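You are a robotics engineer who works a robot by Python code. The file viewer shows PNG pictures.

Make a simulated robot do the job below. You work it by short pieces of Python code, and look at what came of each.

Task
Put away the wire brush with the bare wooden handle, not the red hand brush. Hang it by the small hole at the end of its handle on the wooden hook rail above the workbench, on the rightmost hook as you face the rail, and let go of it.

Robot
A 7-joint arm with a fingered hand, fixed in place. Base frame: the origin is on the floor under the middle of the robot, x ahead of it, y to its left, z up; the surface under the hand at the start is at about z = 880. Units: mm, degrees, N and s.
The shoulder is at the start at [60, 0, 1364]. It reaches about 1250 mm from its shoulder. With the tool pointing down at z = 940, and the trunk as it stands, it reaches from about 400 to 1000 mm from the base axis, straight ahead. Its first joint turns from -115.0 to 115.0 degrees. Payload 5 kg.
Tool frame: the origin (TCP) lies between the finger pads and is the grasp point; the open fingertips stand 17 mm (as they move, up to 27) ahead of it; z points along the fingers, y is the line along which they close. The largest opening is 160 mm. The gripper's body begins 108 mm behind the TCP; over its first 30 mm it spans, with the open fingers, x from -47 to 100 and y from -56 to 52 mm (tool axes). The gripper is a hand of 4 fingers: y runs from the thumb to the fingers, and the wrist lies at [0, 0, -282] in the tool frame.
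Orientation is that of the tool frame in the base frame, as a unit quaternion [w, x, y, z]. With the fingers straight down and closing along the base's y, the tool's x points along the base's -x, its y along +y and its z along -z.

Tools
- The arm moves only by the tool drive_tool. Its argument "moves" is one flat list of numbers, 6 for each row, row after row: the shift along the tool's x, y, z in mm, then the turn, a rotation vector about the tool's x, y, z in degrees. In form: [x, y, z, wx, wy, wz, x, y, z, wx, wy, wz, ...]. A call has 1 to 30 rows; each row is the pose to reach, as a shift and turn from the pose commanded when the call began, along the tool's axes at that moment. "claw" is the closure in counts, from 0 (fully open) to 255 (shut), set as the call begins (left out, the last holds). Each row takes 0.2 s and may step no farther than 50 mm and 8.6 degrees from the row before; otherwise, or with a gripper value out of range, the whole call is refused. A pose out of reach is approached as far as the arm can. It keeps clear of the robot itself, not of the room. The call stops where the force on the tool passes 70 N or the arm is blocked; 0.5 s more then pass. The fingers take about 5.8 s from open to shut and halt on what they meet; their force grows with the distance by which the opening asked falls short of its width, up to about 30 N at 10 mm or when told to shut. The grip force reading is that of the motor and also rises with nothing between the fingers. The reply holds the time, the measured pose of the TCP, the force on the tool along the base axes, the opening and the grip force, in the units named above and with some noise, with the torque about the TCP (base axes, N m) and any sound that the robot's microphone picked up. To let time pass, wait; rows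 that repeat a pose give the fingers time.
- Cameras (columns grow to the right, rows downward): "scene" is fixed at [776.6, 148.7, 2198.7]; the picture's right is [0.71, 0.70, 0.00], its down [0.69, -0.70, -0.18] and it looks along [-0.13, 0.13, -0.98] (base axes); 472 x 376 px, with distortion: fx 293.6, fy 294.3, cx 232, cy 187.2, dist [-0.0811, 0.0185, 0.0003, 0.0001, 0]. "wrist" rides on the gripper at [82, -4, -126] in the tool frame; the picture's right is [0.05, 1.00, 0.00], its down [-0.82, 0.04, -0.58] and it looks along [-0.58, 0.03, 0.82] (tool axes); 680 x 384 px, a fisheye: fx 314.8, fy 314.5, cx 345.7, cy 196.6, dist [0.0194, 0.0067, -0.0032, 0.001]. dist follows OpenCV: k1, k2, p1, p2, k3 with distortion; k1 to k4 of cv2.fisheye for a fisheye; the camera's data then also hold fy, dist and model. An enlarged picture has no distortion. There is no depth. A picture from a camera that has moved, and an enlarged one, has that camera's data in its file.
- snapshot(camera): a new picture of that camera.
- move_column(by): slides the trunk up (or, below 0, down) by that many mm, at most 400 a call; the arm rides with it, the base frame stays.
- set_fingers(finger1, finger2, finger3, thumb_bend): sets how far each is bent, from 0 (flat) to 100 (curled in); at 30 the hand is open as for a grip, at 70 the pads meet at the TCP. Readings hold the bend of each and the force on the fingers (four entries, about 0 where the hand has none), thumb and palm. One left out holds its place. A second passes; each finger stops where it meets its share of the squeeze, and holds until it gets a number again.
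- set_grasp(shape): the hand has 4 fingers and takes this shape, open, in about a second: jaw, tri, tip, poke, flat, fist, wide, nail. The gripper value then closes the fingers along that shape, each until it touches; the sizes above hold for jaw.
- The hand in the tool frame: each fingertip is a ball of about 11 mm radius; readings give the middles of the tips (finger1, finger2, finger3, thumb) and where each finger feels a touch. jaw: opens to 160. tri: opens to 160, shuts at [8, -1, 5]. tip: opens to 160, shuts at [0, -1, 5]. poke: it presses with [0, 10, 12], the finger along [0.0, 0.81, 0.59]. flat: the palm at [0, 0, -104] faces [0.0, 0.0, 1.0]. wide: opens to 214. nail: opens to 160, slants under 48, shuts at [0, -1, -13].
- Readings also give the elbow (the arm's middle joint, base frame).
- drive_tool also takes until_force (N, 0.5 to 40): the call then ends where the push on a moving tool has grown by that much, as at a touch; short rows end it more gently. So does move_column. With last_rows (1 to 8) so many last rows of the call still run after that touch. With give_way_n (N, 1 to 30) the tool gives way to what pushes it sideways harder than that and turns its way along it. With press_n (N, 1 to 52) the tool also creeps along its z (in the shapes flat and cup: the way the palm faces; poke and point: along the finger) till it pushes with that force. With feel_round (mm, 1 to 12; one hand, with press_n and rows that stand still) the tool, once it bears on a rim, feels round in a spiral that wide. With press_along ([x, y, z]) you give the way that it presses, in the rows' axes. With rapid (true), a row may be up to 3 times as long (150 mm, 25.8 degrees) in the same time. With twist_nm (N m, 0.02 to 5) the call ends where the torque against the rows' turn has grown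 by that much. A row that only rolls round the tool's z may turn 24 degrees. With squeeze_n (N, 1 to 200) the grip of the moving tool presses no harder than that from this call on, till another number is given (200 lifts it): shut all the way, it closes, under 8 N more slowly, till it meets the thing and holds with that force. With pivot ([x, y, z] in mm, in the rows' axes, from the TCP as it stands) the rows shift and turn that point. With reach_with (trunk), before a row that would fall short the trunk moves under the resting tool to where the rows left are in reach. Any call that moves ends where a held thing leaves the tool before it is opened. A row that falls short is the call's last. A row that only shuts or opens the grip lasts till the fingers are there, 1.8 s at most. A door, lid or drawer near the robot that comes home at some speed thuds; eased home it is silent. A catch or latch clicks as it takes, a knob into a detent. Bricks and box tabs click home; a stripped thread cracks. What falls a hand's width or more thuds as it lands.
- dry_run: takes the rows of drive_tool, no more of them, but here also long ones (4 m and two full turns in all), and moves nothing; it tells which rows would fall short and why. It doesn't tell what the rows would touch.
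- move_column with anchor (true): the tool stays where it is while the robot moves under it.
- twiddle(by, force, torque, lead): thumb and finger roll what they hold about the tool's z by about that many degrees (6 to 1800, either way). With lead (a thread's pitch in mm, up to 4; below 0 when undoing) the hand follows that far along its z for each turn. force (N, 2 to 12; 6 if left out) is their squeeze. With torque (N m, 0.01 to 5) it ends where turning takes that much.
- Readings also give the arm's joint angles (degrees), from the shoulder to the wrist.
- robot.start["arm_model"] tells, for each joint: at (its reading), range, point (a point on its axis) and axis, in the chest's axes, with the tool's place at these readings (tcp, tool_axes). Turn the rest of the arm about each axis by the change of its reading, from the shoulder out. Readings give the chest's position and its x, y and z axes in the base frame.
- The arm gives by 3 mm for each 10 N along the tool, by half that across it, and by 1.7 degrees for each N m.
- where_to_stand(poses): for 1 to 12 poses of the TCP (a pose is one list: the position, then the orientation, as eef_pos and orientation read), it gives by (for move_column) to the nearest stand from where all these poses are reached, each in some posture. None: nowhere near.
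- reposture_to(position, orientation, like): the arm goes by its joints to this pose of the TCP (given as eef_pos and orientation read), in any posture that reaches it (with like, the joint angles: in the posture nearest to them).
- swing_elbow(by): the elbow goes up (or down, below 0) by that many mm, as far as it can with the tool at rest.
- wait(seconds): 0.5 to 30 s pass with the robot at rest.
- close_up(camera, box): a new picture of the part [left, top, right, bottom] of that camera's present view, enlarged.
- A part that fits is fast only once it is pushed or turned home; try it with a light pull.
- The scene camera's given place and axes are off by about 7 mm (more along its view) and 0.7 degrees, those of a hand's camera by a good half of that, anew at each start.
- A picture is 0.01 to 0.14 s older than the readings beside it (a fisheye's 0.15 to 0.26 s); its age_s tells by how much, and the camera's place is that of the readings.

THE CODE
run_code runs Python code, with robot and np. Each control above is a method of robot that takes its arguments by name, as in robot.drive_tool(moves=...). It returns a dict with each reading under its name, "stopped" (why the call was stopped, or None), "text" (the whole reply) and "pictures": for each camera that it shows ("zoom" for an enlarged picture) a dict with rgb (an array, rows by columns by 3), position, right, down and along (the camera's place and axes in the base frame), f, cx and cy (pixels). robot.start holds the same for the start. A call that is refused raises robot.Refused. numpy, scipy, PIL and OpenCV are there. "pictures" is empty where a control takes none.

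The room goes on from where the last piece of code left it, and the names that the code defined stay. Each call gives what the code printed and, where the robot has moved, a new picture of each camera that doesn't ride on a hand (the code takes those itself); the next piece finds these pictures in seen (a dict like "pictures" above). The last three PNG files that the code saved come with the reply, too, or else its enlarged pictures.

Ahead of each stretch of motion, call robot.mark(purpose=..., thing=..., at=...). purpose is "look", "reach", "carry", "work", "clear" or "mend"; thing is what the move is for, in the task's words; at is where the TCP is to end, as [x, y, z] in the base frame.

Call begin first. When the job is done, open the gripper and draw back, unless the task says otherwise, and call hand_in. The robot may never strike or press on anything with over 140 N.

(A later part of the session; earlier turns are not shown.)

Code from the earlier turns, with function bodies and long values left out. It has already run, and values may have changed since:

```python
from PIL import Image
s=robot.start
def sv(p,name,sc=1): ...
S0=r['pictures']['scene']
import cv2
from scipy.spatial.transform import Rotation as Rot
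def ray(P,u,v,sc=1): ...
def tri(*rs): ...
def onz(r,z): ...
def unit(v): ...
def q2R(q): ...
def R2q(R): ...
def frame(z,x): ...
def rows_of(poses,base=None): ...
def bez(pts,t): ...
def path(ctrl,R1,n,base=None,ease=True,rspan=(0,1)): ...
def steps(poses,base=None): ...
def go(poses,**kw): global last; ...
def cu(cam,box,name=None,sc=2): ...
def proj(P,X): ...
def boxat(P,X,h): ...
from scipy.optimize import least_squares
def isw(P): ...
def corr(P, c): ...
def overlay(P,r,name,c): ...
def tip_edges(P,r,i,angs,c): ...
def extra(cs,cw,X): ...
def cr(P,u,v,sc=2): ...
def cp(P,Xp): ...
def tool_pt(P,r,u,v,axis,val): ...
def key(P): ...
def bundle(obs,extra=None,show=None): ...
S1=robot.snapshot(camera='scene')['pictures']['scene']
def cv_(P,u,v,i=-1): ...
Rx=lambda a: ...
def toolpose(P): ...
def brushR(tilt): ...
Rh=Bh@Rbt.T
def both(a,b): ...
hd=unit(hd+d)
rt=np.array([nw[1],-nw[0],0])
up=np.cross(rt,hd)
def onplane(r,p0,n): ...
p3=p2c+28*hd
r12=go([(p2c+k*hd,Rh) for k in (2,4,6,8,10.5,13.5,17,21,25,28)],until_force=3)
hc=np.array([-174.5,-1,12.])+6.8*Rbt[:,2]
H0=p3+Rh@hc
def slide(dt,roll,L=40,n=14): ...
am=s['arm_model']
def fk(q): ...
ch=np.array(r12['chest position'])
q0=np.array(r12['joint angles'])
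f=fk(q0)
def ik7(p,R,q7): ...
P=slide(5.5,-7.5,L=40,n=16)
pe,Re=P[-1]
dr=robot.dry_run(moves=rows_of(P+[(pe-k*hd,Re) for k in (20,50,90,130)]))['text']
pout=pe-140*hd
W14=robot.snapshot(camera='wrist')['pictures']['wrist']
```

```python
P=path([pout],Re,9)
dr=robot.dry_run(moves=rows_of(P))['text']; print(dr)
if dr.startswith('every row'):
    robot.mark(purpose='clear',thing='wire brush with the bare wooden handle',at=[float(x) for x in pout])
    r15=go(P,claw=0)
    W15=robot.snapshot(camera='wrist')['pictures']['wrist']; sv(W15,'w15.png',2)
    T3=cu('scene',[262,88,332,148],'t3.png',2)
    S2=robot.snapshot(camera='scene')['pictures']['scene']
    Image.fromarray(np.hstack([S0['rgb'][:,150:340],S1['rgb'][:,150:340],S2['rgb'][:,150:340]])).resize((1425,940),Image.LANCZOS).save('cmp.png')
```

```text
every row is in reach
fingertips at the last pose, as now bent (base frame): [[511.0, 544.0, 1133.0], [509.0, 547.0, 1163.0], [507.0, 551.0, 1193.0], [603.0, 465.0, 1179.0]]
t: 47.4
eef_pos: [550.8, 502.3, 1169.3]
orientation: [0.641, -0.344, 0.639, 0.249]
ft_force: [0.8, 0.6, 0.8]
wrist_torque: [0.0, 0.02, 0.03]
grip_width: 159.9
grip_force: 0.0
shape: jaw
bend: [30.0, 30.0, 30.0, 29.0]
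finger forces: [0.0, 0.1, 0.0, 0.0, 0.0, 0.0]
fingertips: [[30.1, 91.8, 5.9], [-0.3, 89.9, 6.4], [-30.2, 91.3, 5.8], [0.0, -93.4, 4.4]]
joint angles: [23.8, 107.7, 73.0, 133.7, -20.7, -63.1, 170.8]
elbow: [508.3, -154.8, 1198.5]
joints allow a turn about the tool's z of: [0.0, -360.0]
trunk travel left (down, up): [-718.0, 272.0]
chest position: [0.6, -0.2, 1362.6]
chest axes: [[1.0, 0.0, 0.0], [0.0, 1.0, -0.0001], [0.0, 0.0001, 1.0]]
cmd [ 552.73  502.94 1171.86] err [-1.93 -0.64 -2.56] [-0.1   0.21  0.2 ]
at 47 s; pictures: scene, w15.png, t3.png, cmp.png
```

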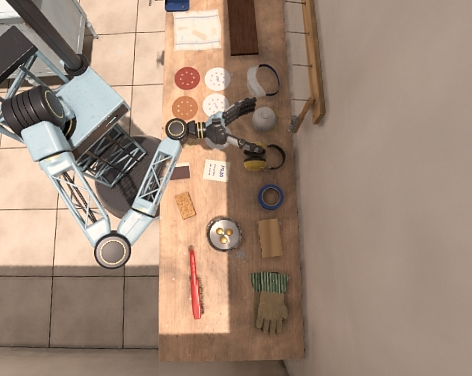

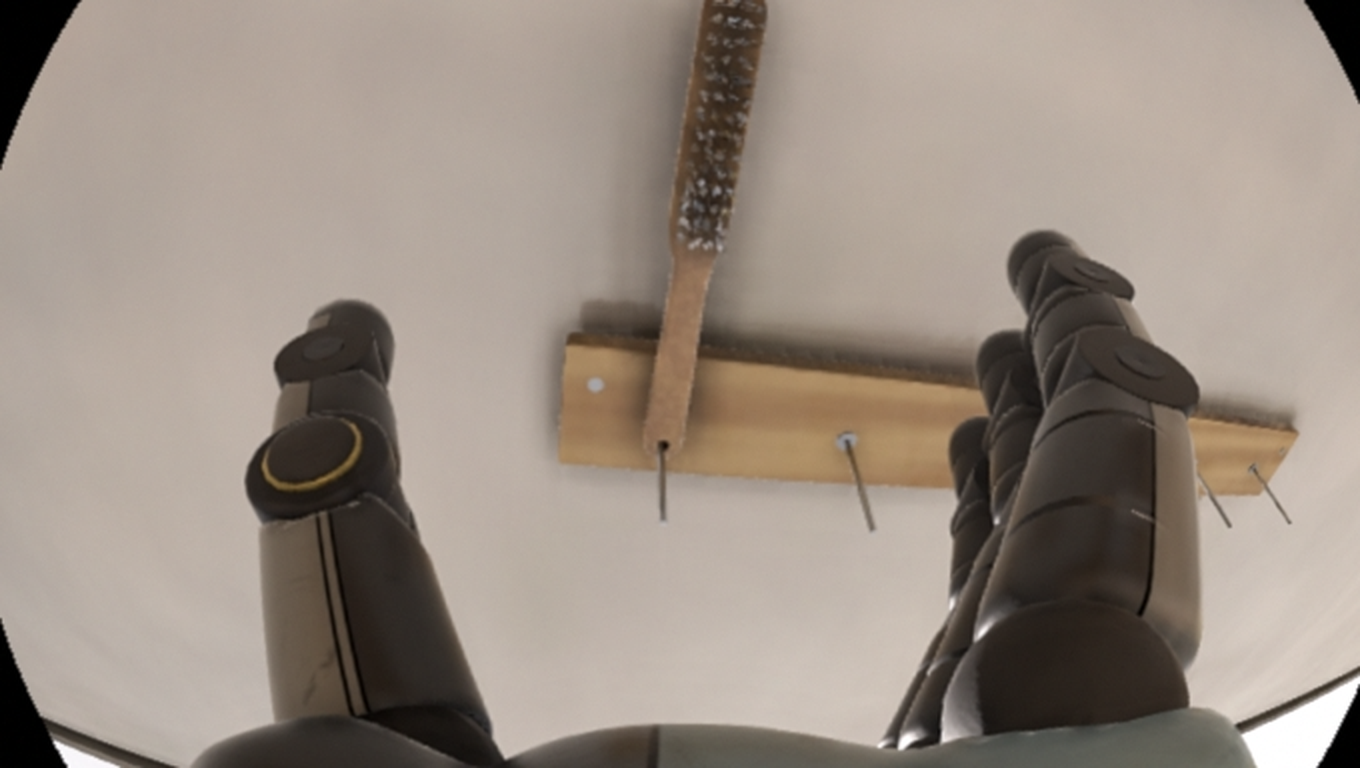

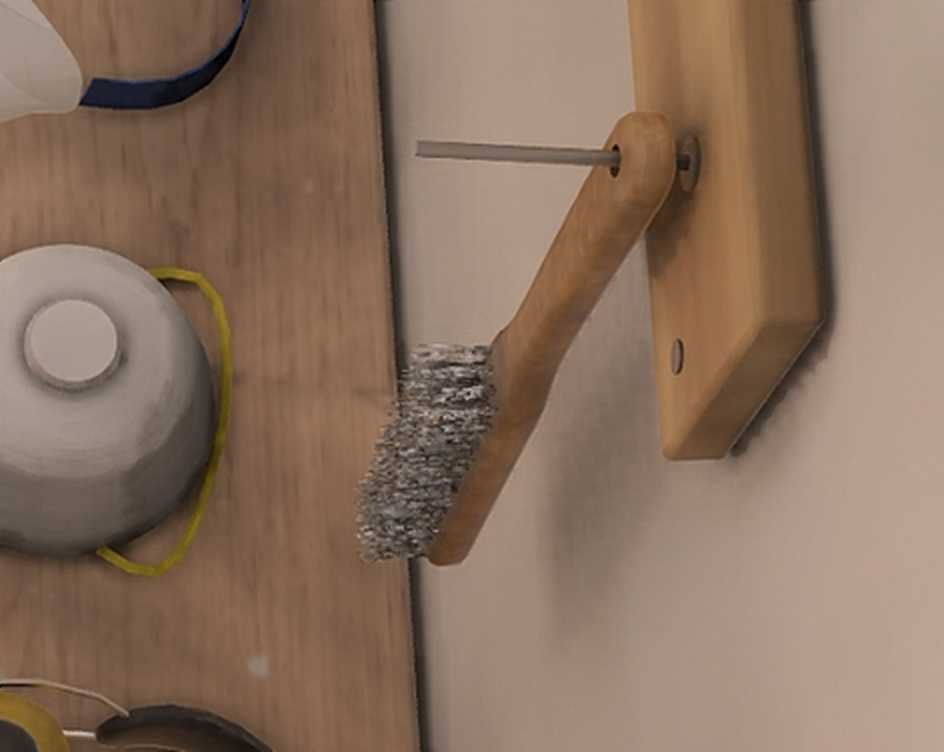

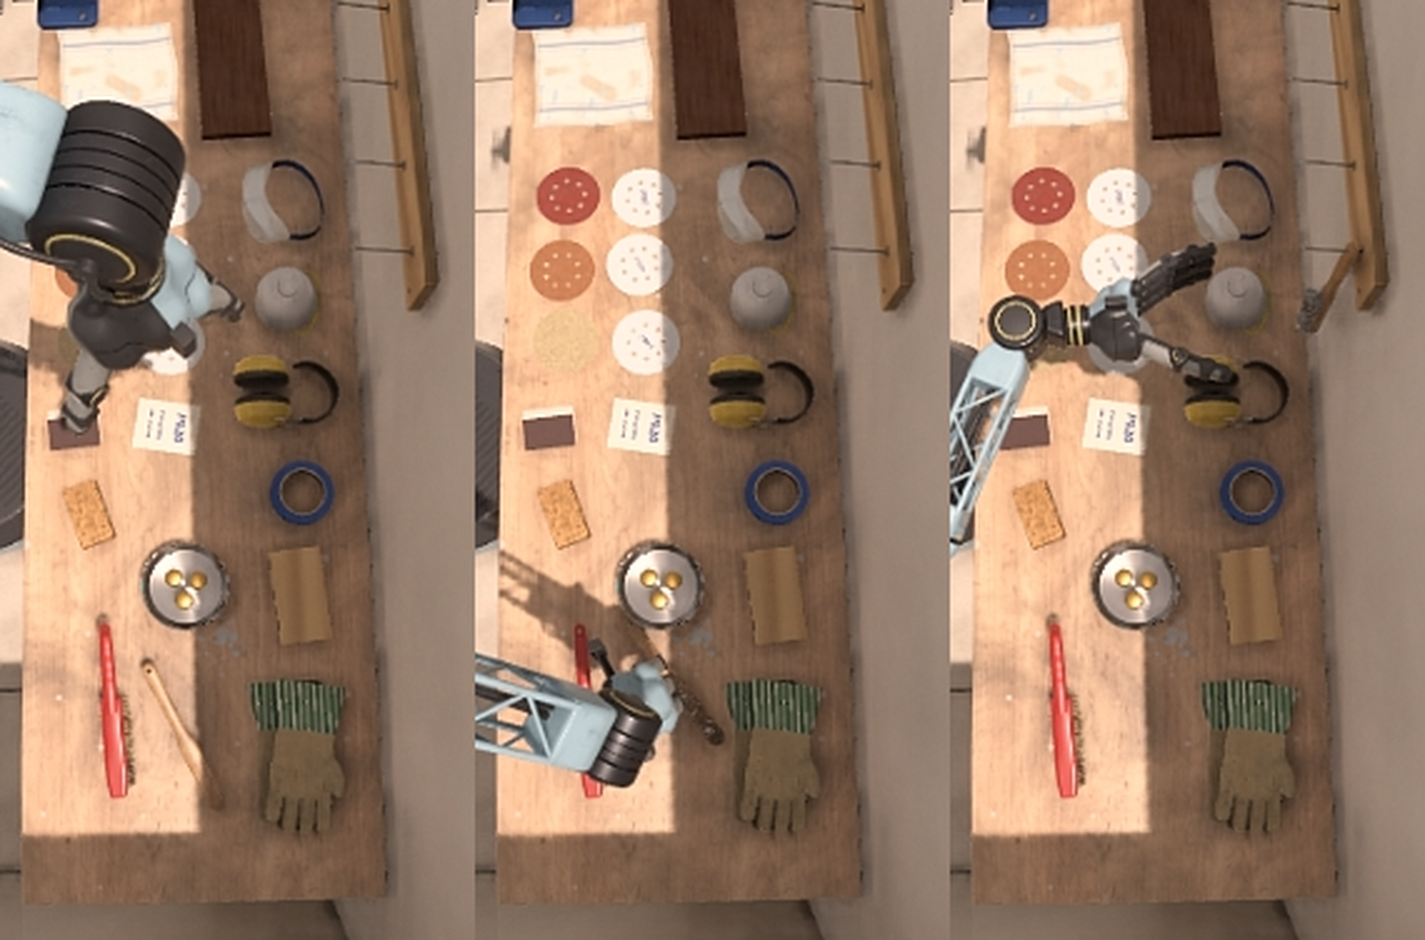

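```python
robot.wait(seconds=3)
U1=cu('scene',[262,88,332,148]); robot.wait(seconds=0.5); U2=cu('scene',[262,88,332,148])
Image.fromarray(np.hstack([T3['rgb'],U1['rgb'],U2['rgb']])).save('u.png')
def g(P): return cv2.cvtColor(P['rgb'],cv2.COLOR_RGB2GRAY)
for a,b in ((T3,U1),(U1,U2)):
    m=cv2.matchTemplate(g(b)[180:320,150:290],g(a)[210:290,180:260],cv2.TM_CCOEFF_NORMED); print(np.array(np.unravel_index(m.argmax(),m.shape))-30,m.max())
```

```text
[0 0] 0.9991468
[0 0] 0.99937034
at 51 s; pictures: scene, u.png
```

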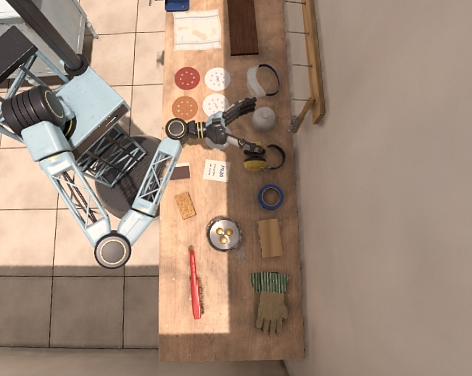

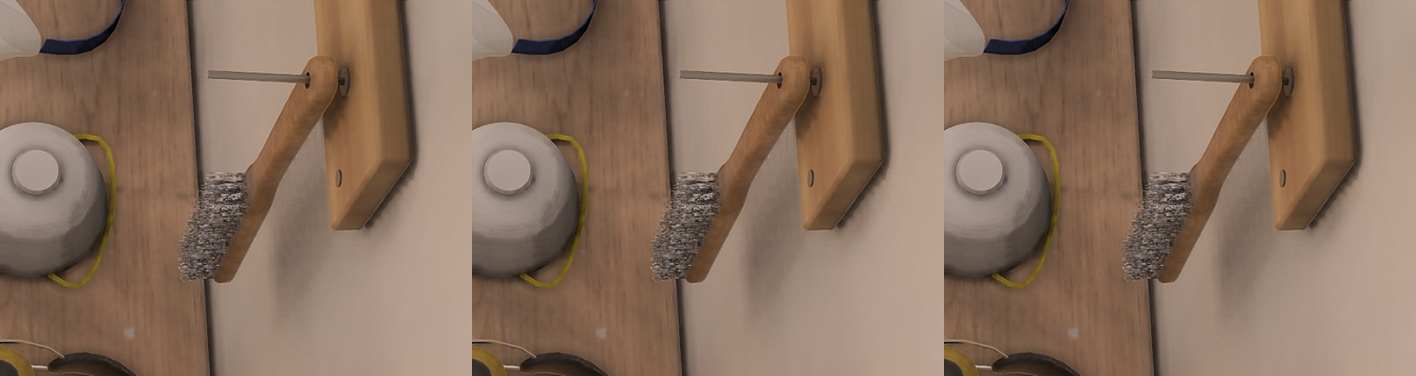

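Request:
hand_in()

```text
Handed in.
```

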